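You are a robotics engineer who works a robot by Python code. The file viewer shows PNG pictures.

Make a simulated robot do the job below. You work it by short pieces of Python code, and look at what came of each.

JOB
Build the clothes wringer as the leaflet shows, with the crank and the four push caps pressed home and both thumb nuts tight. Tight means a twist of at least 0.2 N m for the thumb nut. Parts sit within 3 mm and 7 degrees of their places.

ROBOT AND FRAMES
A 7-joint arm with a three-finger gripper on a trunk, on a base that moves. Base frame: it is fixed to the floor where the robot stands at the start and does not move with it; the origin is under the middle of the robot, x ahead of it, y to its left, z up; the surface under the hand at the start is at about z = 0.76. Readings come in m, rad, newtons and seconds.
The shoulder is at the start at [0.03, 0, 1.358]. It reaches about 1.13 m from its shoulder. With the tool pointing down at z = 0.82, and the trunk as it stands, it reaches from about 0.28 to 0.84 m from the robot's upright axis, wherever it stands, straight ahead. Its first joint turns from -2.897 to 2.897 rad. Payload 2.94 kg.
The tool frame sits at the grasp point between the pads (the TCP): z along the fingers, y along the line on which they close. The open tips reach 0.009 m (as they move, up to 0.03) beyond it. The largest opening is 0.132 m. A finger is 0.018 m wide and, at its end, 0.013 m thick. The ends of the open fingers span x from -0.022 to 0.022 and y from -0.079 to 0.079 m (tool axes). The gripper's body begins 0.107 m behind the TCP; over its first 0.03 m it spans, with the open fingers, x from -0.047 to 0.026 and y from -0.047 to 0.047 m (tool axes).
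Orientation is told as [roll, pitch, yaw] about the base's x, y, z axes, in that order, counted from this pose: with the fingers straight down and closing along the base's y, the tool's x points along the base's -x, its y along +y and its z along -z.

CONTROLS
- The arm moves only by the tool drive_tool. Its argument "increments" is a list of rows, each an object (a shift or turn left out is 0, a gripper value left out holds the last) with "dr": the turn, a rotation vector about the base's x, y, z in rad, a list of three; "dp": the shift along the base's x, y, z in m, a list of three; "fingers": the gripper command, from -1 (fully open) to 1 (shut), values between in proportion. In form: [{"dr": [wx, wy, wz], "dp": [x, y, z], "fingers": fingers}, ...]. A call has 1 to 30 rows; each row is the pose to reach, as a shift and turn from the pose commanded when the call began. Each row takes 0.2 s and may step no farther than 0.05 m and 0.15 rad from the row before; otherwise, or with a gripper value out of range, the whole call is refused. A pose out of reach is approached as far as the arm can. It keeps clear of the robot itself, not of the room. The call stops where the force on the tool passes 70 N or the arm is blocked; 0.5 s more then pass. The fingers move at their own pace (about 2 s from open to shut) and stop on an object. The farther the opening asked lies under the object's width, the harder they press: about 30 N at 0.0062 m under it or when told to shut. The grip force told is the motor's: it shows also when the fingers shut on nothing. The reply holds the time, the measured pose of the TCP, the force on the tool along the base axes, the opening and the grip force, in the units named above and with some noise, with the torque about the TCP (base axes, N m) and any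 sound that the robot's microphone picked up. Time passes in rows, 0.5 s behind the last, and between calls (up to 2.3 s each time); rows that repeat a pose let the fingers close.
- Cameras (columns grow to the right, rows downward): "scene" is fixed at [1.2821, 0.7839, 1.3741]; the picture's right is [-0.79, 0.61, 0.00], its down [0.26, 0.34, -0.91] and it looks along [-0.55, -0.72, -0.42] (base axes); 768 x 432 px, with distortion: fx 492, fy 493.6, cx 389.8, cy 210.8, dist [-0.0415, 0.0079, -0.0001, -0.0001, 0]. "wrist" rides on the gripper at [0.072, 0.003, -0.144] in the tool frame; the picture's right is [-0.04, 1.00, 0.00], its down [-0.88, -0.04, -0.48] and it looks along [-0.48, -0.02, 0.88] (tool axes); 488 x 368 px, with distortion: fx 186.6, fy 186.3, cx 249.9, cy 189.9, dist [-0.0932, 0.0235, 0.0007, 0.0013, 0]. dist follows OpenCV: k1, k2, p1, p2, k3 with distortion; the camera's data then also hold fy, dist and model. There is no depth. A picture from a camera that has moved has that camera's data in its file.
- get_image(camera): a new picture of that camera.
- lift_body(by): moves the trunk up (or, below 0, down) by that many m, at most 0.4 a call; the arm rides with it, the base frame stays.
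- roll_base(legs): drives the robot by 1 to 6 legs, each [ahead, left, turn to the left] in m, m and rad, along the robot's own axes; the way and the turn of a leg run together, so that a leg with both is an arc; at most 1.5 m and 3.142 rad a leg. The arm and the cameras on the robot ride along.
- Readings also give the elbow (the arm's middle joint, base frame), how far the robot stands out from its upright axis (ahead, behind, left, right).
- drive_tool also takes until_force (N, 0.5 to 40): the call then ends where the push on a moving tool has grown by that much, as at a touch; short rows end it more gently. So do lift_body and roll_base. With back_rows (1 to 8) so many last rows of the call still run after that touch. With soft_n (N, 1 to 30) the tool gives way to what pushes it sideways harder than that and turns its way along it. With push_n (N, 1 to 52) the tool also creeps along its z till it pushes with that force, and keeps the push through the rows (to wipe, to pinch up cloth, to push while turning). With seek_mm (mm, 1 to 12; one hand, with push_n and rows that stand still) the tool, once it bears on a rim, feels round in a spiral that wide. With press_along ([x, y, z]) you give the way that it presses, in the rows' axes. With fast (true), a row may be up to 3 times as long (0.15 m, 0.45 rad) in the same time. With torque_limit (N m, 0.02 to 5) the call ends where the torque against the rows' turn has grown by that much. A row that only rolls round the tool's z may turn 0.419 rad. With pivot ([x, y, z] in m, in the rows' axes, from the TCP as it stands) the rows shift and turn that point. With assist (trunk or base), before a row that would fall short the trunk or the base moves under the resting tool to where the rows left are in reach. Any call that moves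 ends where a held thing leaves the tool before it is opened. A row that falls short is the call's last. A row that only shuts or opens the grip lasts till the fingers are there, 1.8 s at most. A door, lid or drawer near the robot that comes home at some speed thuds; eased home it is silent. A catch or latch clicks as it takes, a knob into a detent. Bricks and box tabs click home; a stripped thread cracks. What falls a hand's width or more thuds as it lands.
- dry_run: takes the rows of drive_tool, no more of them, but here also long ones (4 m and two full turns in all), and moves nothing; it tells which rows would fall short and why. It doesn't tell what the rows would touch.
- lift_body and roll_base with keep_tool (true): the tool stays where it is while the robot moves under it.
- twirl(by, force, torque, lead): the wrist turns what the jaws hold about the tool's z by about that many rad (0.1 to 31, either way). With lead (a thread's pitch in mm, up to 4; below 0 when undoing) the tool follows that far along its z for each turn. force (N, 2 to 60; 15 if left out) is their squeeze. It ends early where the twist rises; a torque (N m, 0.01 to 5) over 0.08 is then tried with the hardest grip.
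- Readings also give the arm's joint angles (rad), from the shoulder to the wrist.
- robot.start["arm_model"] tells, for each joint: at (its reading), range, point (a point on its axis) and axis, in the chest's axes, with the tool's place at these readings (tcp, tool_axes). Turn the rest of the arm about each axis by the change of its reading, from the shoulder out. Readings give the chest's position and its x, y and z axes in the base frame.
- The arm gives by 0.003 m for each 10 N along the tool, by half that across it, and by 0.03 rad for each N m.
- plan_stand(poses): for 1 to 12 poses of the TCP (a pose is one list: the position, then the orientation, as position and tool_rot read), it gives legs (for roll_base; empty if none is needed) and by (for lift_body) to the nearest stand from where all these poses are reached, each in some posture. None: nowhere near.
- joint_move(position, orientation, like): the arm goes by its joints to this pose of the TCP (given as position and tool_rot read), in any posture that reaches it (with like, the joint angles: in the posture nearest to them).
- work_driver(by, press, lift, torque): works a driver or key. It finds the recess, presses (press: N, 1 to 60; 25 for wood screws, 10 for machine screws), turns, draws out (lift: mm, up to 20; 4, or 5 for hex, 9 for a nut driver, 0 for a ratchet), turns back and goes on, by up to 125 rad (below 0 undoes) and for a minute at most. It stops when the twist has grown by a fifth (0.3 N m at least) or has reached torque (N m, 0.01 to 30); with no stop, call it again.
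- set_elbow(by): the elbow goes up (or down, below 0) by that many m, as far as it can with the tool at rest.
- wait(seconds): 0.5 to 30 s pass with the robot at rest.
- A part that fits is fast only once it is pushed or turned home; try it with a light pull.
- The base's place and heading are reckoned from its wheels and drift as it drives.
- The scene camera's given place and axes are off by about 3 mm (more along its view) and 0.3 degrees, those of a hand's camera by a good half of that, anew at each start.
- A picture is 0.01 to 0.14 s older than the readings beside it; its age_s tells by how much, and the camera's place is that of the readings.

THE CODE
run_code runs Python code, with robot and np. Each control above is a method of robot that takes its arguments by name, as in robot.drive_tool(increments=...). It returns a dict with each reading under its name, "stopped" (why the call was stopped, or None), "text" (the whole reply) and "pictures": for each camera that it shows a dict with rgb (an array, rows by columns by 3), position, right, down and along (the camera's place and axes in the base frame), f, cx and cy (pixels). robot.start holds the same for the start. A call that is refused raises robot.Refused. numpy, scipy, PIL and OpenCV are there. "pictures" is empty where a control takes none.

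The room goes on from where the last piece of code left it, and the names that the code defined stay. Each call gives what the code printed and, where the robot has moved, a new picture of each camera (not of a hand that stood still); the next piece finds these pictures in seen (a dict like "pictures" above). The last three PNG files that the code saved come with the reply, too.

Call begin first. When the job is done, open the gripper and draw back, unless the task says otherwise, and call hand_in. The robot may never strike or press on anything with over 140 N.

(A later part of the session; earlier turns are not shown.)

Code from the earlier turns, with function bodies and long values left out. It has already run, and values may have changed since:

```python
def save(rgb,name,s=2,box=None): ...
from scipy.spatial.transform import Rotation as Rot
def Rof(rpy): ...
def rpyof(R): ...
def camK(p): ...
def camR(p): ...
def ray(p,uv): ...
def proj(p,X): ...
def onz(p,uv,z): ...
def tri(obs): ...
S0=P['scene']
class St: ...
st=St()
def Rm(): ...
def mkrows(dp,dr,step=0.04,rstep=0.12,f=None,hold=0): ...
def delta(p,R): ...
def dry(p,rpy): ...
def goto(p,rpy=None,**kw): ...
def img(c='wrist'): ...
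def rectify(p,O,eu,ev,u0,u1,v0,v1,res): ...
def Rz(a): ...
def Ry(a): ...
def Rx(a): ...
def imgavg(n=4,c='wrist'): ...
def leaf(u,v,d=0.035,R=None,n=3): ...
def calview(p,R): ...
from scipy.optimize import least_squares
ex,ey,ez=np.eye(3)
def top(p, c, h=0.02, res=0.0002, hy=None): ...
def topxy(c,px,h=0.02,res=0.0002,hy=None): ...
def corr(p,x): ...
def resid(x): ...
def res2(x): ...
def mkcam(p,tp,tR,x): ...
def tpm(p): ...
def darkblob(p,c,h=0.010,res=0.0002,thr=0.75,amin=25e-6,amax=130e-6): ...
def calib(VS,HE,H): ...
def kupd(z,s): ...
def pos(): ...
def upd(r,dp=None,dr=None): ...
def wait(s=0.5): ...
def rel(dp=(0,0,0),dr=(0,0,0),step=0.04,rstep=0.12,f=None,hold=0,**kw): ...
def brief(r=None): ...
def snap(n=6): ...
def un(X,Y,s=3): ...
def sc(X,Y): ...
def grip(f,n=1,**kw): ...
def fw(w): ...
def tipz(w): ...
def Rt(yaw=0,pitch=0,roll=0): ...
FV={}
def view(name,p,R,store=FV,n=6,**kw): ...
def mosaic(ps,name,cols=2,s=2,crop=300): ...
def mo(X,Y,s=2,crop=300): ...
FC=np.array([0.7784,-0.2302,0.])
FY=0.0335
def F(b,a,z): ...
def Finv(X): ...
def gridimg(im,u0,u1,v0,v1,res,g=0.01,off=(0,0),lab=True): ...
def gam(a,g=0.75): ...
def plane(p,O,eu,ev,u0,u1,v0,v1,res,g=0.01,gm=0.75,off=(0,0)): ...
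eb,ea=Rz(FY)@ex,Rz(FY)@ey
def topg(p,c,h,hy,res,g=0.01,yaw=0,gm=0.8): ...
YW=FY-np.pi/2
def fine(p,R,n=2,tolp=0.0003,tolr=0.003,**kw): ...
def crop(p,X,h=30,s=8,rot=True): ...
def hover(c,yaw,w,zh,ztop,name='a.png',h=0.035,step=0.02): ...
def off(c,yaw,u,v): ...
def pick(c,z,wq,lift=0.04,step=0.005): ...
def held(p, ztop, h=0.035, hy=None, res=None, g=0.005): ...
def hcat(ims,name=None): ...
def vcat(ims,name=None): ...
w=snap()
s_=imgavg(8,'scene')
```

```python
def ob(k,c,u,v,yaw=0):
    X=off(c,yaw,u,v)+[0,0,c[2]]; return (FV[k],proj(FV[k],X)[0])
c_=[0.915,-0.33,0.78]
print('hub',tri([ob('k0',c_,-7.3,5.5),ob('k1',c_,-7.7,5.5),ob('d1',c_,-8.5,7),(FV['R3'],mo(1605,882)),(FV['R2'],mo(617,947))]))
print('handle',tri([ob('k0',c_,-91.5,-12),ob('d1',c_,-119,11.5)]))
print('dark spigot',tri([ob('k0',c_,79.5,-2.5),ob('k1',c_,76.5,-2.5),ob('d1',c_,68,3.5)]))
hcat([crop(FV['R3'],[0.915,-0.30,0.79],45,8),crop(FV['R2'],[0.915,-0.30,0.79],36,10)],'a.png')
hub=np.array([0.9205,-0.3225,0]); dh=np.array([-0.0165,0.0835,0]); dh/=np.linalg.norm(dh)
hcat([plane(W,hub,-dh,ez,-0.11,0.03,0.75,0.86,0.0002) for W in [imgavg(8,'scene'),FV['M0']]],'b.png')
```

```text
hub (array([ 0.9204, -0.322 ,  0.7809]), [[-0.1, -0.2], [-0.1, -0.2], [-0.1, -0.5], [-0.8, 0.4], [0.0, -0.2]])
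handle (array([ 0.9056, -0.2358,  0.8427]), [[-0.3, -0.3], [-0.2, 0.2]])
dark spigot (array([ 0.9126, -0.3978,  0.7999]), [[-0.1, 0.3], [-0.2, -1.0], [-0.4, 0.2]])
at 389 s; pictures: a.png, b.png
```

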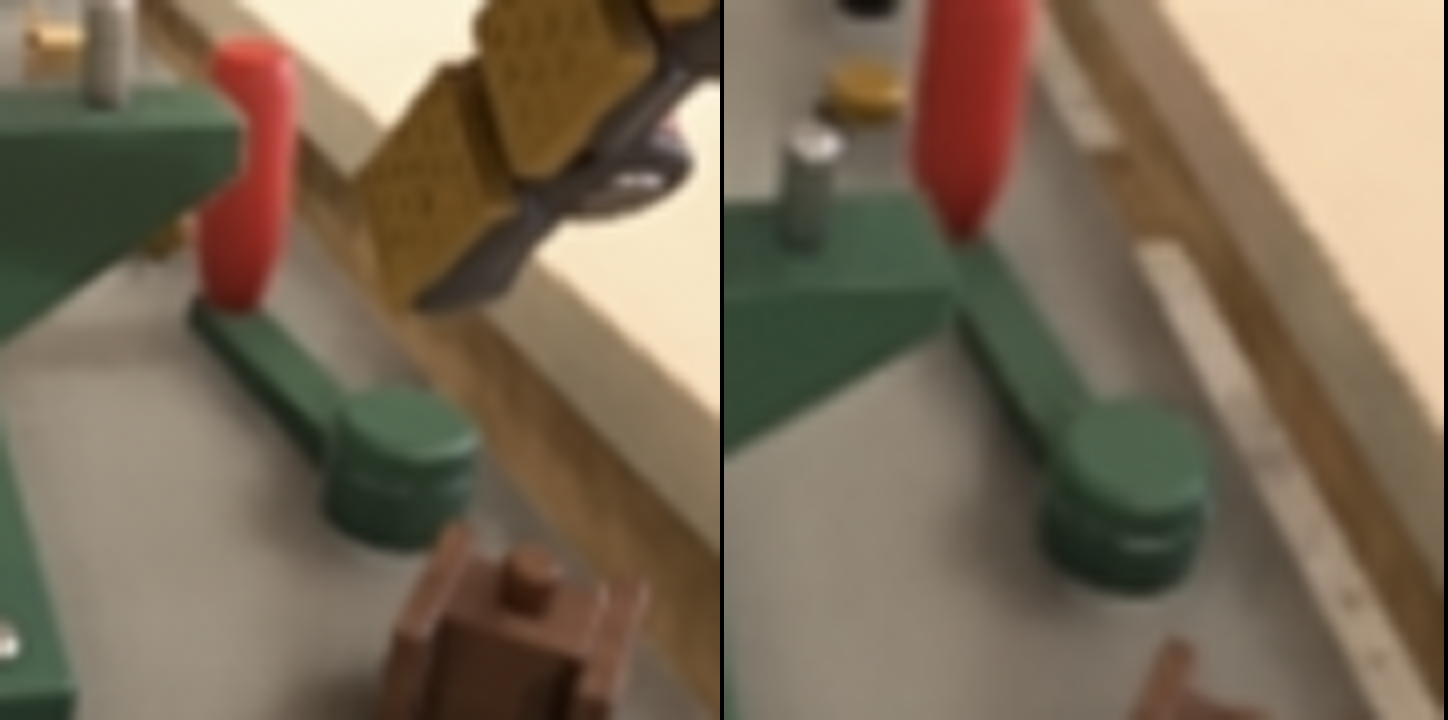

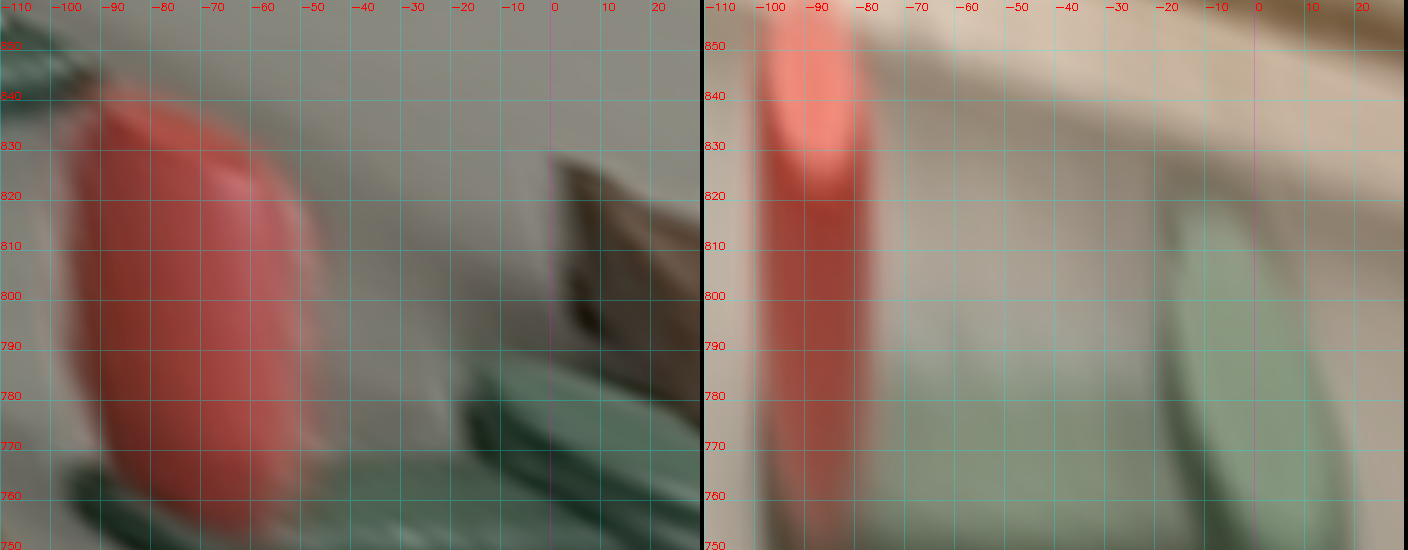

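```python
goto([0.915,-0.385,1.10],step=0.03); goto([0.80,-0.15,1.12],Rt(FY),f=-1)
r=upd(robot.roll_base(legs=[[0,-0.22,0]])); print(r['text'])
RH=np.array([ez,eb,ea]).T; print(np.linalg.det(RH),rpyof(RH))
print(robot.plan_stand(poses=[list(F(0,-0.205,0.886))+list(rpyof(RH)),list(F(0,-0.25,0.886))+list(rpyof(RH))])['text'])
```

```text
clock: 397.2
position: [0.7963, -0.3744, 1.1189]
tool_rot: [0.0, -0.001, 0.029]
wrist_force: [-0.1, 0.5, -0.1]
wrist_torque: [0.01, -0.01, 0.02]
gripper_width: 0.1321
gripper_force: 0.1
joint angles: [0.15, 0.344, 0.543, 1.461, 0.0, 0.789, -0.185]
elbow: [0.4743, -0.3232, 1.6532]
trunk travel left (down, up): [-0.396, 0.144]
robot x, y, heading: [0.1719, -0.2805, -0.005]
stands out: [0.686, 0.301, 0.273, 0.27]
chest position: [0.1744, -0.282, 1.3314]
chest axes: [[1.0, -0.008, -0.0052], [0.008, 1.0, 0.0005], [0.0052, -0.0005, 1.0]]
solution.py:74: UserWarning: Gimbal lock detected. Setting third angle to zero since it is not possible to uniquely determine all angles.
0.9999999999999998 [1.5373 1.5708 0.    ]
legs: [[0.0, -0.075, 0.0]]
by: -0.3
at 397 s; pictures: scene, wrist
```

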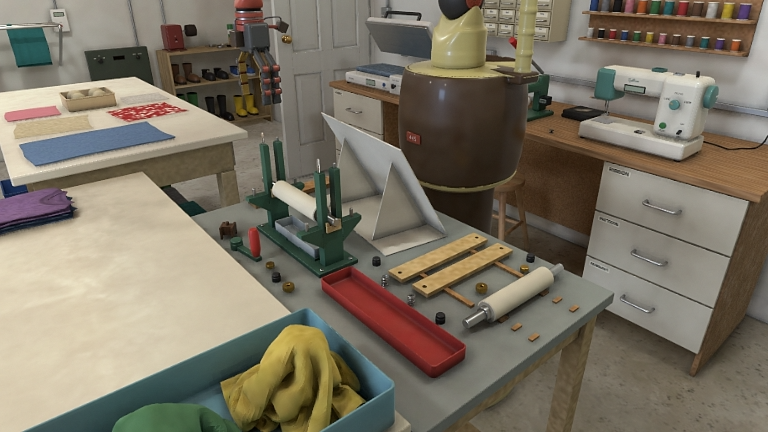

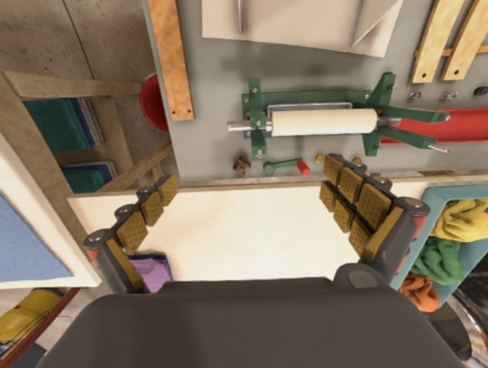

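```python
AM=robot.start['arm_model']; QL=np.array(AM['range']); Q0=np.array(AM['at'])
def fk(q,ch=None,CR=np.eye(3)):
    R=np.eye(3);t=np.zeros(3);P=[]
    for i in range(7):
        a=np.array(AM['axis'][i]);a/=np.linalg.norm(a);p=np.array(AM['point'][i]);P.append(R@p+t)
        Ri=Rot.from_rotvec(a*(q[i]-Q0[i])).as_matrix(); t=R@(p-Ri@p)+t; R=R@Ri
    X=R@np.array(AM['tcp'])+t; Rr=R@np.array(AM['tool_axes']).T
    ch=np.zeros(3) if ch is None else np.array(ch)
    return CR@X+ch,CR@Rr,np.array(P)@CR.T+ch
print(fk(st.r['joint angles'],st.r['chest position'],np.array(st.r['chest axes']).T)[0],st.r['position'])
def ik(p,R,ch,q0,hd=0):
    def f(q):
        X,Rr,_=fk(q,ch,Rz(hd)); return np.r_[X-p,0.2*Rot.from_matrix(Rr@R.T).as_rotvec(),1e-4*(q-q0)]
    s=least_squares(f,np.clip(q0,QL[:,0]+1e-3,QL[:,1]-1e-3),bounds=(QL[:,0],QL[:,1])); return s.x,np.linalg.norm(s.fun[:6])
def RHt(th): return Rot.from_rotvec(-eb*th).as_matrix()@RH
print(RHt(0.3)[:,2])
for th in [0,0.2,0.35]:
  for by,bx in [(-0.28,0.174),(-0.36,0.15),(-0.45,0.12)]:
    for cz in [1.33,1.23]:
        hubc=F(0,-0.23,0.886); R=RHt(th); q,e=ik(hubc-R[:,2]*0.02,R,[bx,by,cz],np.array([0.6,1.3,0.3,0.6,1.2,1.7,0.5]))
        print(th,bx,by,cz,q.round(2),round(e,4))
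```

```text
[ 0.7913 -0.3749  1.1232] [0.7963, -0.3744, 1.1189]
[-0.032   0.9548 -0.2955]
0 0.174 -0.28 1.33 [ 0.68  1.99 -0.18  0.52  1.05  2.01  0.69] 0.0139
0 0.174 -0.28 1.23 [ 0.67  1.72 -0.18  0.86  1.02  2.01  0.61] 0.0033
0 0.15 -0.36 1.33 [0.56 1.89 0.07 0.37 1.14 1.99 0.72] 0.0
0 0.15 -0.36 1.23 [0.56 1.46 0.31 0.67 1.1  1.94 0.62] 0.0
0 0.12 -0.45 1.33 [0.43 1.76 0.2  0.46 1.21 1.87 0.67] 0.0
0 0.12 -0.45 1.23 [0.43 1.38 0.41 0.69 1.19 1.85 0.61] 0.0
0.2 0.174 -0.28 1.33 [0.66 1.73 0.16 0.42 0.92 1.91 0.65] 0.0
0.2 0.174 -0.28 1.23 [0.66 1.37 0.34 0.65 0.91 1.88 0.61] 0.0
0.2 0.15 -0.36 1.33 [0.55 1.56 0.35 0.49 0.99 1.79 0.61] 0.0
0.2 0.15 -0.36 1.23 [0.55 1.28 0.38 0.78 0.98 1.77 0.58] 0.0
0.2 0.12 -0.45 1.33 [0.42 1.5  0.38 0.59 1.09 1.69 0.6 ] 0.0
0.2 0.12 -0.45 1.23 [0.42 1.25 0.39 0.86 1.08 1.67 0.57] 0.0
0.35 0.174 -0.28 1.33 [0.65 1.51 0.33 0.54 0.83 1.74 0.59] 0.0
0.35 0.174 -0.28 1.23 [0.65 1.24 0.37 0.77 0.83 1.73 0.57] 0.0
0.35 0.15 -0.36 1.33 [0.54 1.4  0.42 0.64 0.91 1.63 0.57] 0.0
0.35 0.15 -0.36 1.23 [0.54 1.18 0.37 0.91 0.91 1.63 0.56] 0.0
0.35 0.12 -0.45 1.33 [0.41 1.36 0.42 0.72 1.01 1.54 0.57] 0.0
0.35 0.12 -0.45 1.23 [0.41 1.13 0.43 0.94 1.01 1.54 0.58] 0.0
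at 397 s; pictures: none, as the robot has not moved
```

```python
goto([0.83,-0.25,1.22],Rt(FY))
r=upd(robot.roll_base(legs=[[-0.03,-0.105,0]])); print(r['stopped'],r['robot x, y, heading'])
r=upd(robot.lift_body(by=-0.10)); print(r['stopped'],r['chest position']); brief()
view('e0',F(0.06,-0.13,1.07),Rt(FY)); view('e1',F(0.06,0.13,1.07),Rt(FY))
def pegtile(p,b,a,z=0.891,h=0.01): return topg(p,F(b,a,z),h,h,0.00006,g=0.002,yaw=FY)
def pegs(pr,pl,name='a.png'):
    vcat([hcat([pegtile(pl,b,0.13,z) for b,z in [(-0.06,0.891),(-0.02,1.013),(0.02,1.031),(0.06,0.891)]]),hcat([pegtile(pr,b,-0.13,z) for b,z in [(-0.06,0.891),(-0.02,1.013),(0.02,1.031),(0.06,0.891)]])],name)
pegs(FV['e0'],FV['e1']); pegs(FV['d1'],FV['d0'],'b.png')
```

```text
None [0.1391, -0.3884, -0.013]
None [0.1417, -0.3821, 1.2311]
t 402.5 p [ 0.7992 -0.3536  1.1205] rot [-0.002, -0.001, 0.024] F [-0.5, 0.0, 0.2] T [-0.01, 0.03, 0.01] w 0.1321 gf 0.0 q [-0.06, 0.32, 0.44, 1.37, -0.0, 1.0, 0.02]
t 403.9 p [ 0.8427 -0.3584  1.07  ] rot [-0.004, -0.004, 0.033] F [0.43, 0.03, -0.2] T [0.0, -0.06, 0.01] w 0.1321 gf 0.1 q [-0.05, 0.47, 0.44, 1.26, -0.0, 0.97, 0.01]
t 406.8 p [ 0.8338 -0.0987  1.0696] rot [0.003, 0.006, 0.033] F [0.07, 0.15, -0.1] T [-0.01, 0.01, -0.03] w 0.1321 gf 0.0 q [-0.41, 0.61, 0.37, 1.1, 0.0, 1.06, 0.37]
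at 407 s; pictures: scene, wrist, a.png, b.png
```

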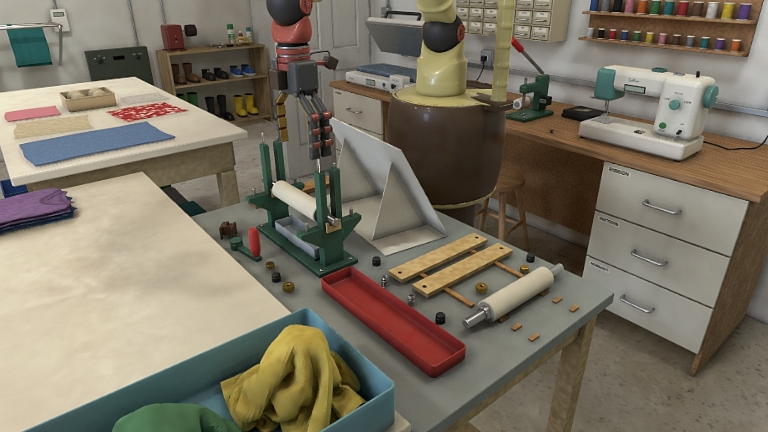

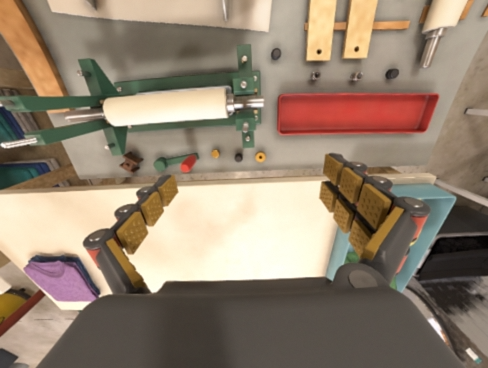

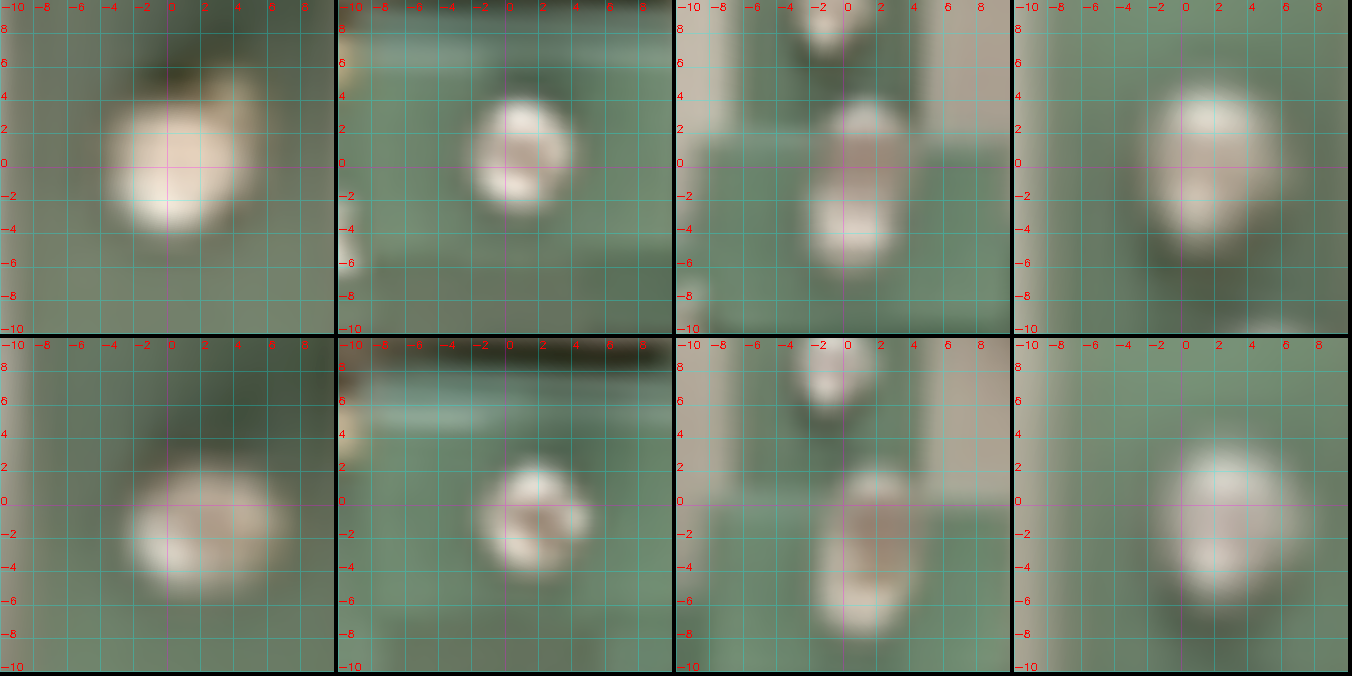

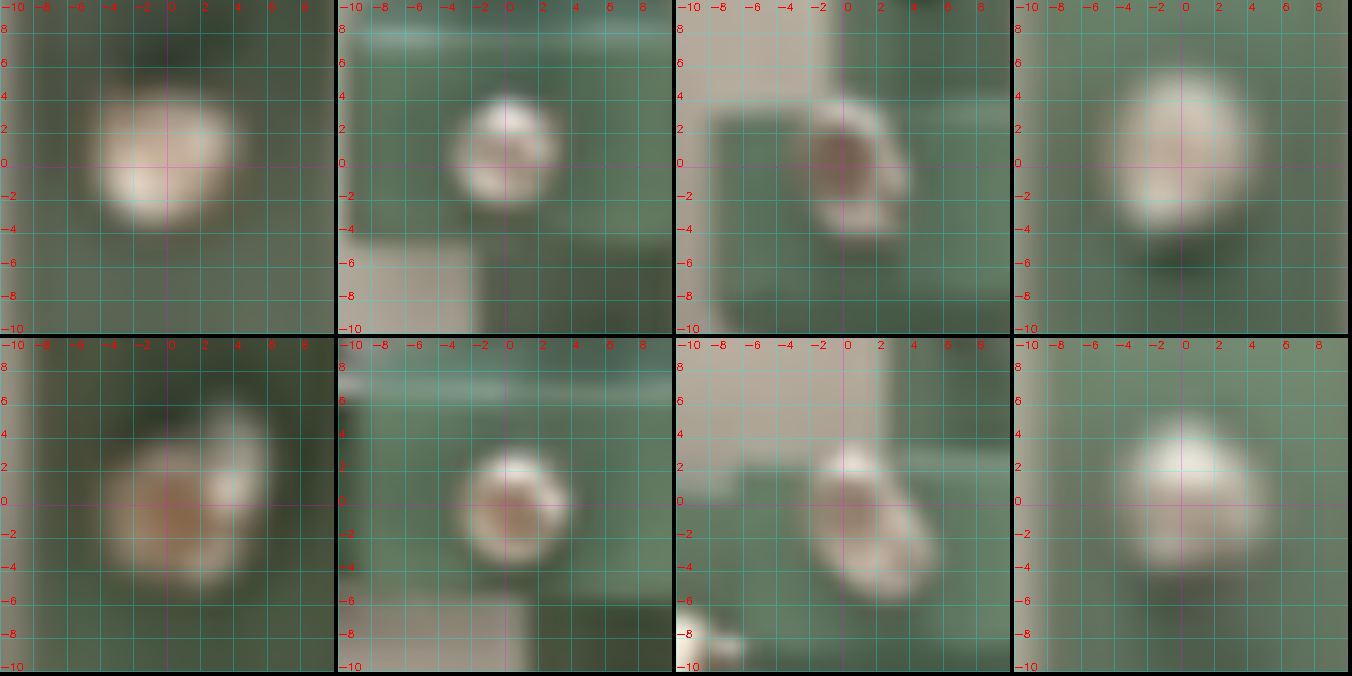

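```python
def setframe(u,v,dyaw):
    global FC,FY,ea,eb,YW,RH
    FC=F(v*1e-3,-u*1e-3,0); FY+=dyaw; eb,ea=Rz(FY)@ex,Rz(FY)@ey; YW=FY-np.pi/2; RH=np.array([ez,eb,ea]).T; print(FC,FY)
setframe(1.35,0,-0.005)
cK=[0.920,-0.323]; yK=np.pi/2+0.168
goto([0.90,-0.25,1.09],Rt(FY+0.5),f=fw(0.042)); goto([0.92,-0.323,1.07],Rt(yK)); grip(fw(0.042),2)
goto([0.92,-0.323,0.93],Rt(yK),step=0.02,until_force=5)
w=hover(cK,yK,0.042,0.84,0.781,step=0.01)
hcat([topg(w,[cK[0],cK[1],0.781],0.03,0.03,0.0001,g=0.005,yaw=yK),topg(w,np.r_[cK,0.768]+0.04*Rz(yK)@ex,0.06,0.03,0.0002,g=0.005,yaw=yK)],'a.png')
```

```text
[ 0.7784 -0.2315  0.    ] 0.0285
t 422.8 p [ 0.9197 -0.323   0.8398] rot [-0.002, -0.002, 1.74] F [0.01, -0.24, 0.28] T [0.0, -0.03, 0.04] w 0.0413 gf 0.0 q [-0.09, 0.97, 0.42, 0.92, 0.0, 0.83, -1.66]
at 423 s; pictures: scene, wrist, a.png
```

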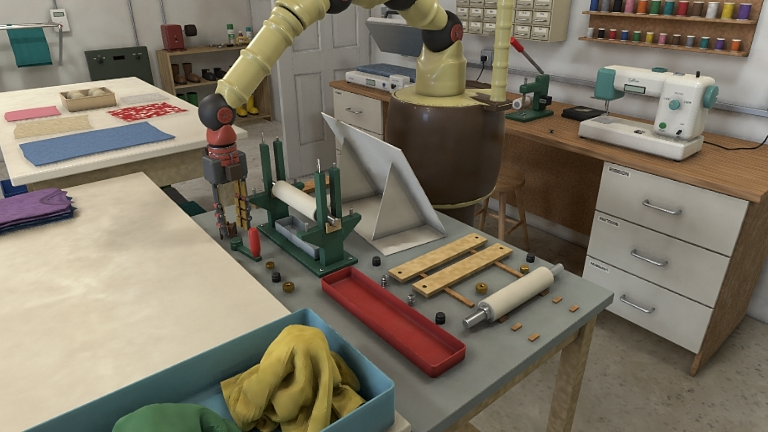

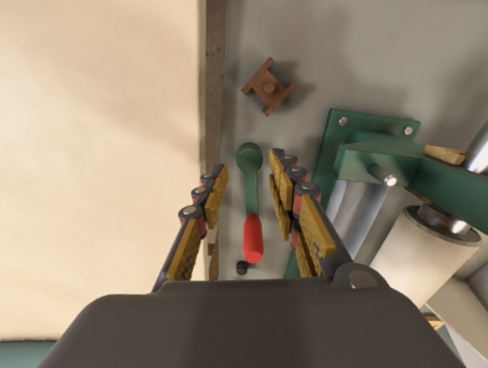

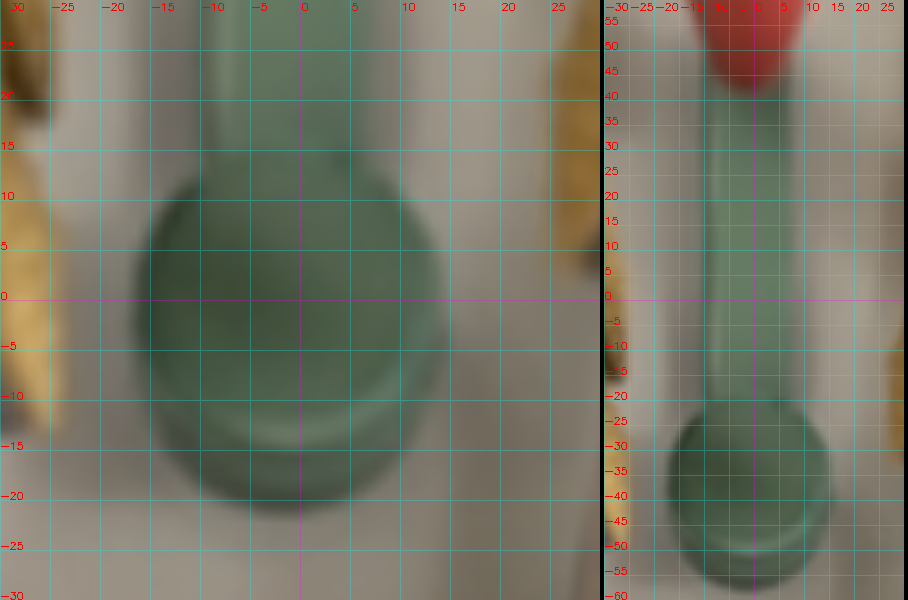

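```python
w=pick(off(cK,yK,-1.1,-0.2),0.7925,0.022,lift=0.03)
if w is not None:
    Wk=w; hcat([held(w,0.781,h=0.03),held(w,0.768,h=0.1,hy=0.03,res=0.00028)],'a.png')
```

```text
t 425.8 p [ 0.9189 -0.3226  0.7924] rot [0.001, -0.001, 1.739] F [-0.1, -0.1, 0.3] T [0.03, 0.03, 0.03] w 0.0418 gf 0.1 q [-0.09, 1.06, 0.42, 0.87, 0.0, 0.79, -1.66]
t 427.4 p [ 0.919  -0.3226  0.7924] rot [0.003, 0.001, 1.739] F [0.03, -0.17, 0.06] T [0.0, 0.0, -0.02] w 0.0311 gf 29.1 q [-0.09, 1.06, 0.42, 0.87, 0.0, 0.8, -1.66]
t 428.6 p [ 0.9189 -0.3225  0.8222] rot [0.001, 0.003, 1.739] F [0.02, 0.04, -0.77] T [-0.07, 0.0, 0.0] w 0.0311 gf 29.3 q [-0.09, 1.0, 0.42, 0.9, -0.0, 0.82, -1.66]
at 429 s; pictures: scene, wrist, a.png
```

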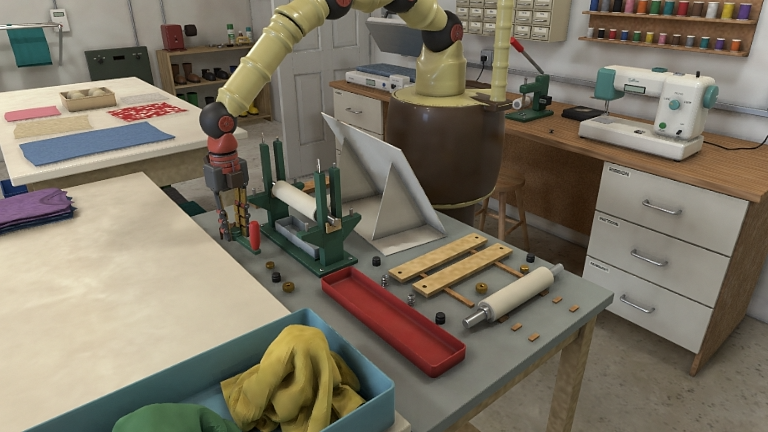

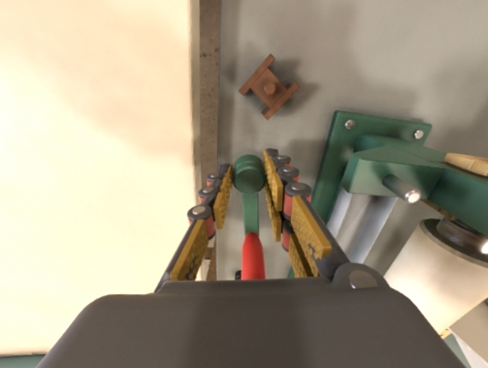

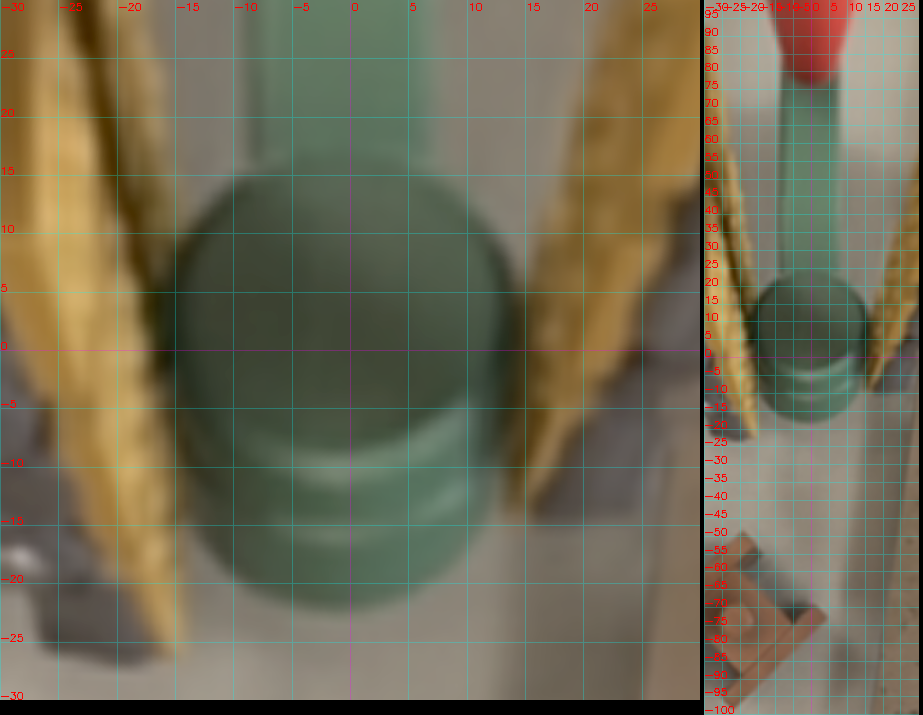

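```python
goto([0.92,-0.33,1.0],step=0.02); goto([0.88,-0.53,1.0],step=0.025)
rel(dr=[0,0,YW-yK],rstep=0.14); brief()
dp,dr=delta(F(0,-0.29,0.93),RH); print(dp,dr)
print(robot.dry_run(increments=mkrows(dp,dr))['text'])
```

```text
t 439.1 p [ 0.8789 -0.5312  0.9991] rot [-0.003, 0.004, -1.539] F [-0.1, -0.2, -1.4] T [0.09, -0.04, -0.01] w 0.0311 gf 28.6 q [0.2, 0.68, 0.4, 1.09, 0.01, 0.96, 1.33]
[-0.0922  0.0098 -0.0691] [ 1.5662  0.0449 -0.005 ]
every row is in reach
at 439 s; pictures: scene, wrist
```

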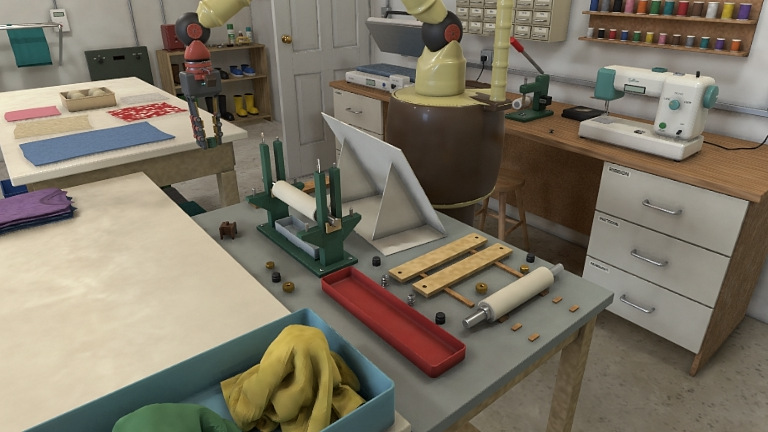

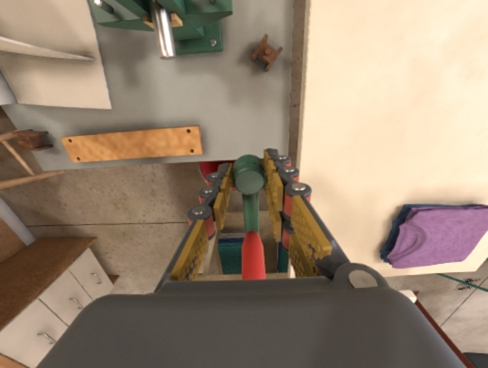

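```python
c2,e=tri([(S0,(247,132)),(FV['R0'],mo(815,5))]); print(c2,e)
goto(F(0,-0.28,0.93),RH,rstep=0.08,step=0.02); brief(); print(st.r['elbow'],st.r['chest position'])
Ws=snap()
hcat([topg(Ws,F(0,-0.17,0.886),0.03,0.05,0.0001,g=0.005,yaw=FY)],'a.png'); save(Ws['rgb'][60:300,130:370],'b.png',4)
```

```text
[ 0.8368 -0.4481  1.0799] [[-11.3, -24.5], [71.8, -75.8]]
t 443.6 p [ 0.7878 -0.5127  0.9295] rot [-0.062, 1.564, -1.601] F [0.6, -0.6, -0.9] T [-0.05, -0.01, 0.01] w 0.0311 gf 29.2 q [0.55, 1.33, 0.33, 0.77, 1.09, 1.94, 0.61]
[0.5365, -0.6184, 1.2228] [0.1458, -0.3871, 1.2316]
at 444 s; pictures: scene, wrist, a.png, b.png
```

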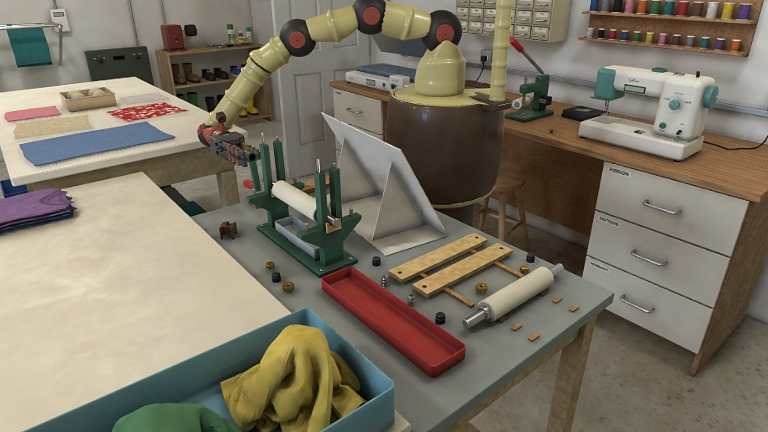

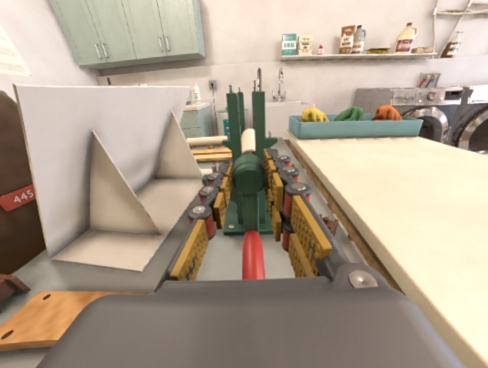

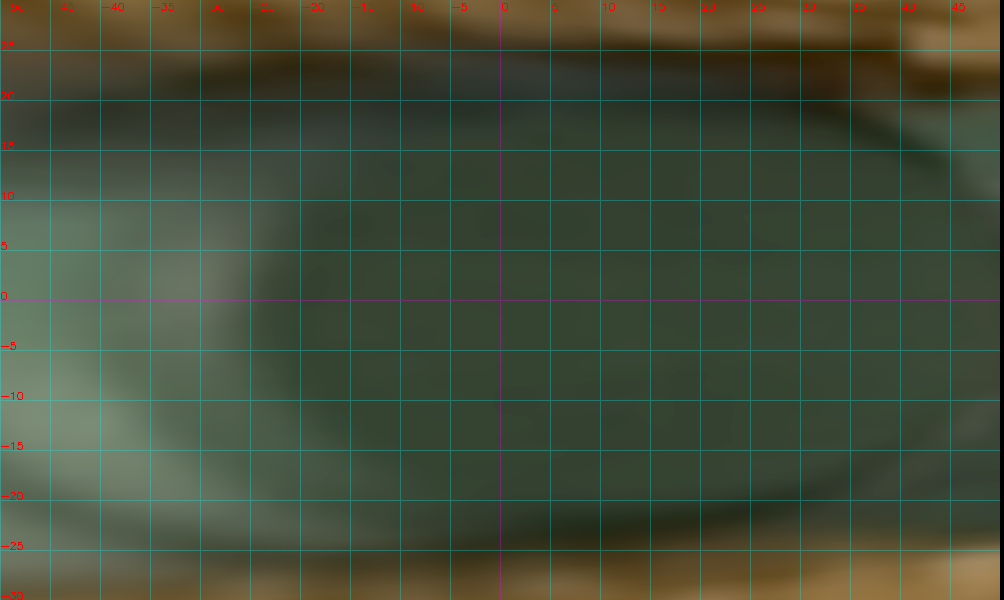

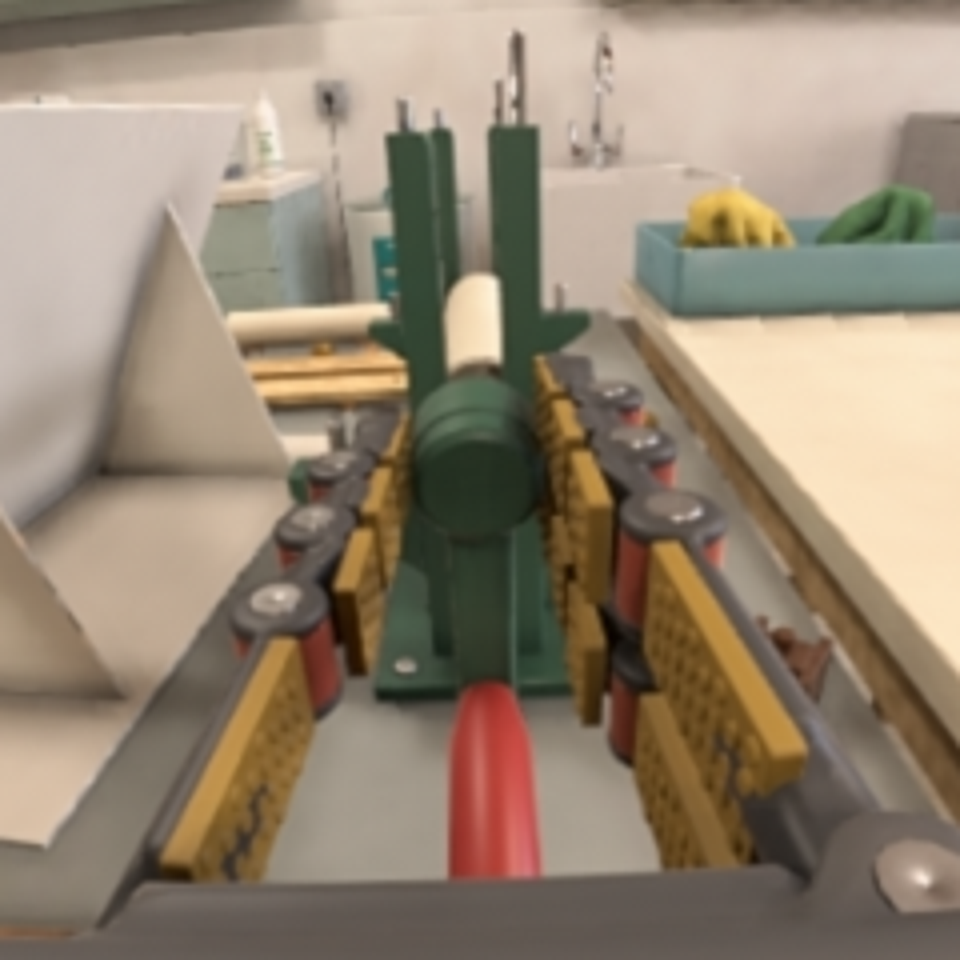

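```python
goto(F(0,-0.27,0.886),RH,step=0.01,until_force=5); fine(F(0,-0.27,0.886),RH); brief(); print(Rot.from_matrix(Rm()@RH.T).as_rotvec())
Ws=snap(10)
print(Finv(Ws['tp']))
hcat([plane(Ws,F(0,-0.1848,0),eb,ez,-0.025,0.025,0.865,0.915,0.00007,g=0.002),plane(Ws,F(0,-0.140,0),eb,ez,-0.04,0.04,0.88,0.96,0.00011,g=0.005),held(Ws,0.7604,h=0.025)],'a.png')
```

```text
t 448.4 p [ 0.7862 -0.5015  0.8859] rot [-2.831, 1.566, 1.907] F [0.17, -0.08, -1.22] T [-0.01, 0.04, -0.01] w 0.0311 gf 29.1 q [0.54, 1.44, 0.31, 0.71, 1.11, 1.93, 0.6]
[ 0.0045  0.0016 -0.0029]
[-0.     -0.2696  0.8859]
at 448 s; pictures: scene, wrist
```

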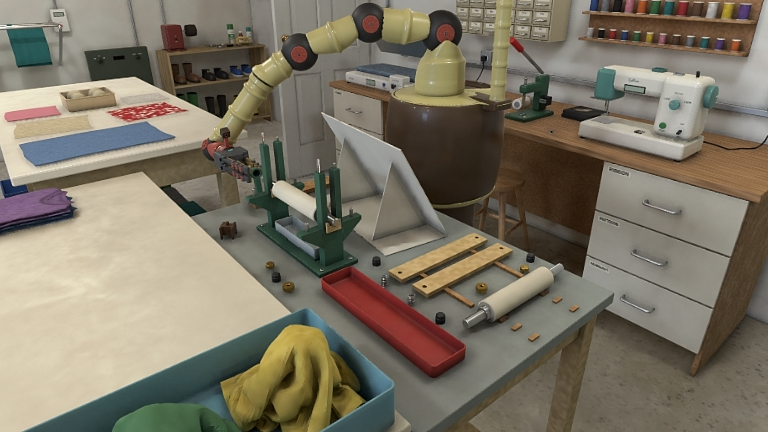

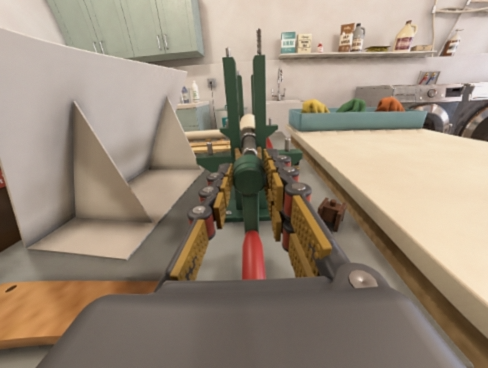

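```python
a=hcat([plane(Ws,F(0,-0.1848,0),eb,ez,-0.025,0.025,0.865,0.915,0.00008,g=0.002),plane(Ws,F(0,-0.140,0),eb,ez,-0.04,0.04,0.88,0.96,0.000128,g=0.005),held(Ws,0.7604,h=0.025,res=0.00008)],'k1.png'); print(a.shape)
```

```text
(626, 1887, 3)
at 448 s; pictures: k1.png
```

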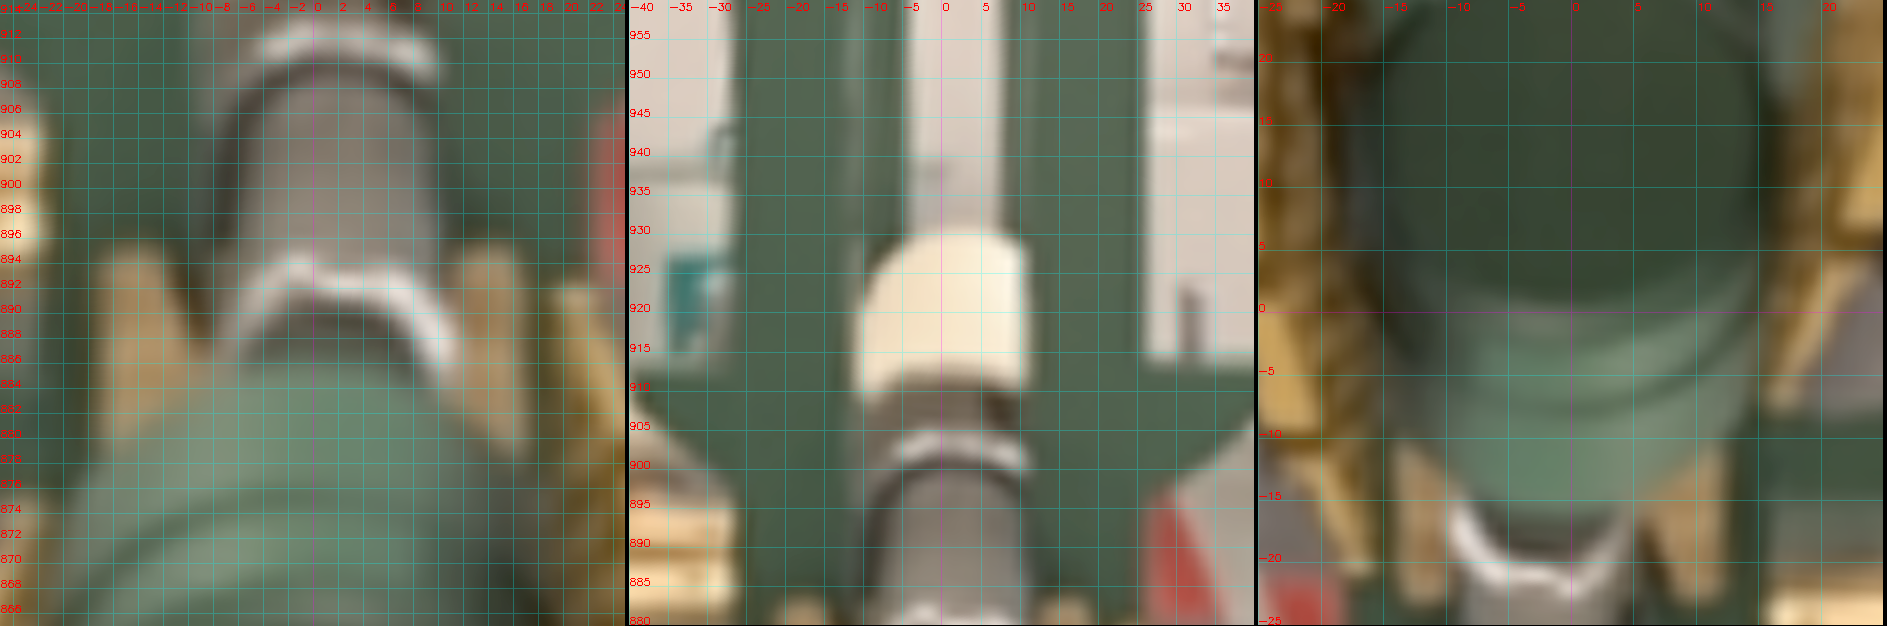

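```python
fine(F(0.0003,-0.245,0.8843),RH,step=0.008); Ws=snap(8); brief(); print(Finv(pos()),Rot.from_matrix(Rm()@RH.T).as_rotvec())
a=hcat([plane(Ws,F(0,-0.1848,0),eb,ez,-0.025,0.025,0.865,0.915,0.00008,g=0.002),plane(Ws,F(0,-0.140,0),eb,ez,-0.04,0.04,0.88,0.96,0.000128,g=0.005)],'k1.png')
rel(0.02*ea,step=0.005,hold=1); print(Finv(pos()))
rel(0.028*ea,step=0.001,until_force=5); brief(); print(Finv(pos()))
Ws=snap(8); save(Ws['rgb'][100:230,180:320],'k2.png',6)
```

```text
t 450.4 p [ 0.7854 -0.4763  0.8847] rot [-2.704, 1.563, 2.034] F [0.19, -0.21, -0.99] T [-0.01, -0.02, 0.02] w 0.0311 gf 28.9 q [0.52, 1.4, 0.34, 0.75, 1.12, 1.9, 0.57]
[-0.     -0.2449  0.8847] [ 0.007   0.0035 -0.0029]
[-0.0003 -0.225   0.8843]
  >> stopped in row 13: the force on the tool changed by as much as was asked; the commanded pose now lies on the row's line, as far along as the tool got
t 454.7 p [ 0.7832 -0.448   0.8824] rot [-2.652, 1.563, 2.085] F [1.0, -1.1, -1.1] T [0.01, 0.01, 0.04] w 0.0311 gf 29.3 q [0.48, 1.35, 0.38, 0.81, 1.14, 1.86, 0.54]
[-0.0014 -0.2165  0.8824]
at 455 s; pictures: scene, wrist, k1.png, k2.png
```

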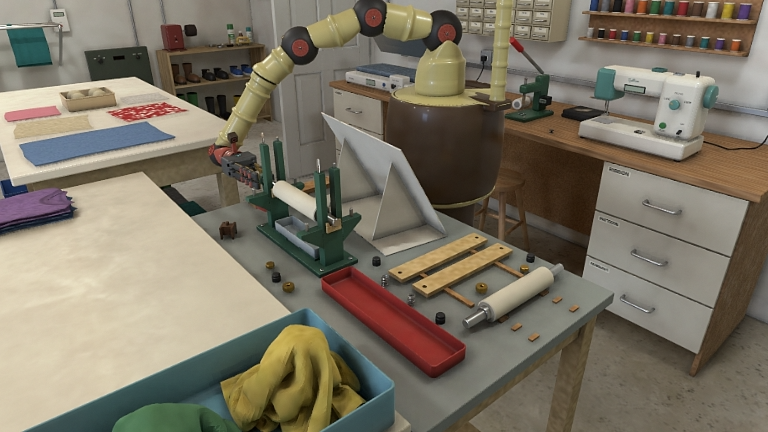

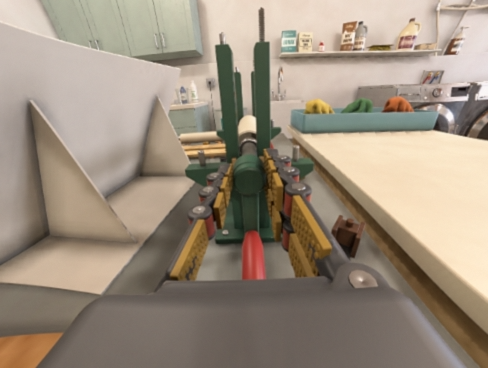

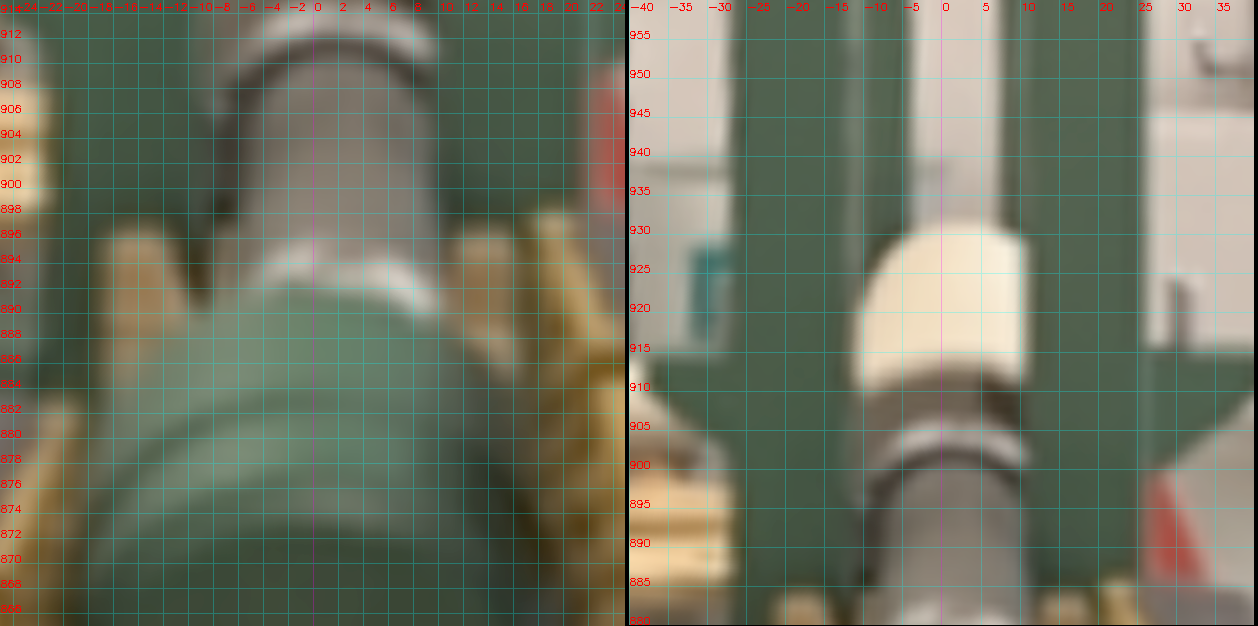

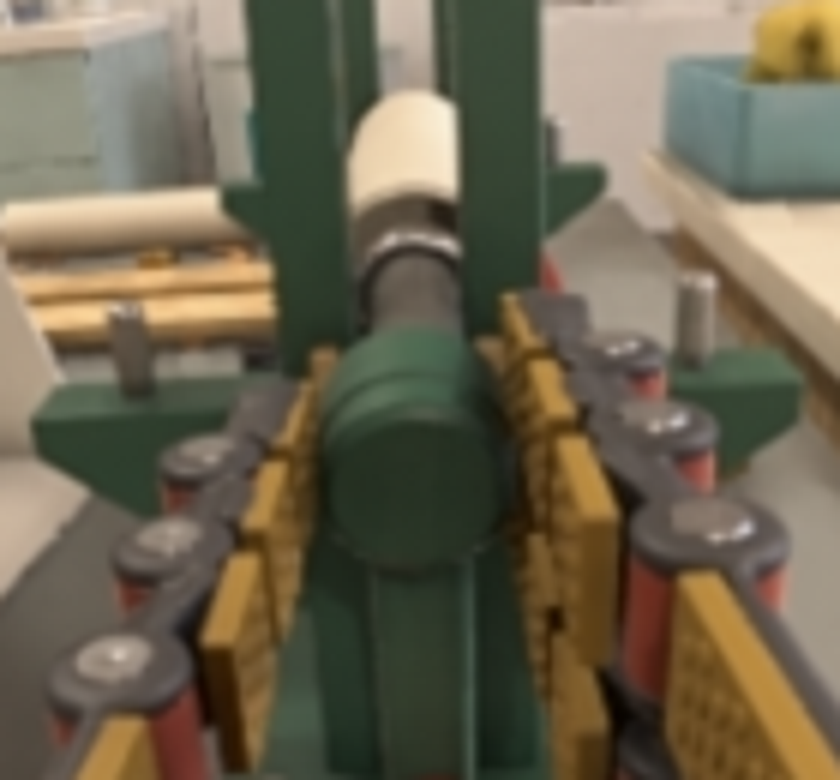

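```python
print(Finv(Ws['tp']))
a=hcat([plane(Ws,F(0,-0.1848,0),eb,ez,-0.025,0.025,0.865,0.915,0.00008,g=0.002),plane(Ws,F(0,-0.111,0),eb,ez,-0.025,0.025,0.865,0.915,0.00008,g=0.002),plane(Ws,F(0,-0.140,0),eb,ez,-0.04,0.04,0.86,0.94,0.000128,g=0.005)],'k1.png')
```

```text
[-0.0011 -0.2155  0.8831]
at 455 s; pictures: k1.png
```

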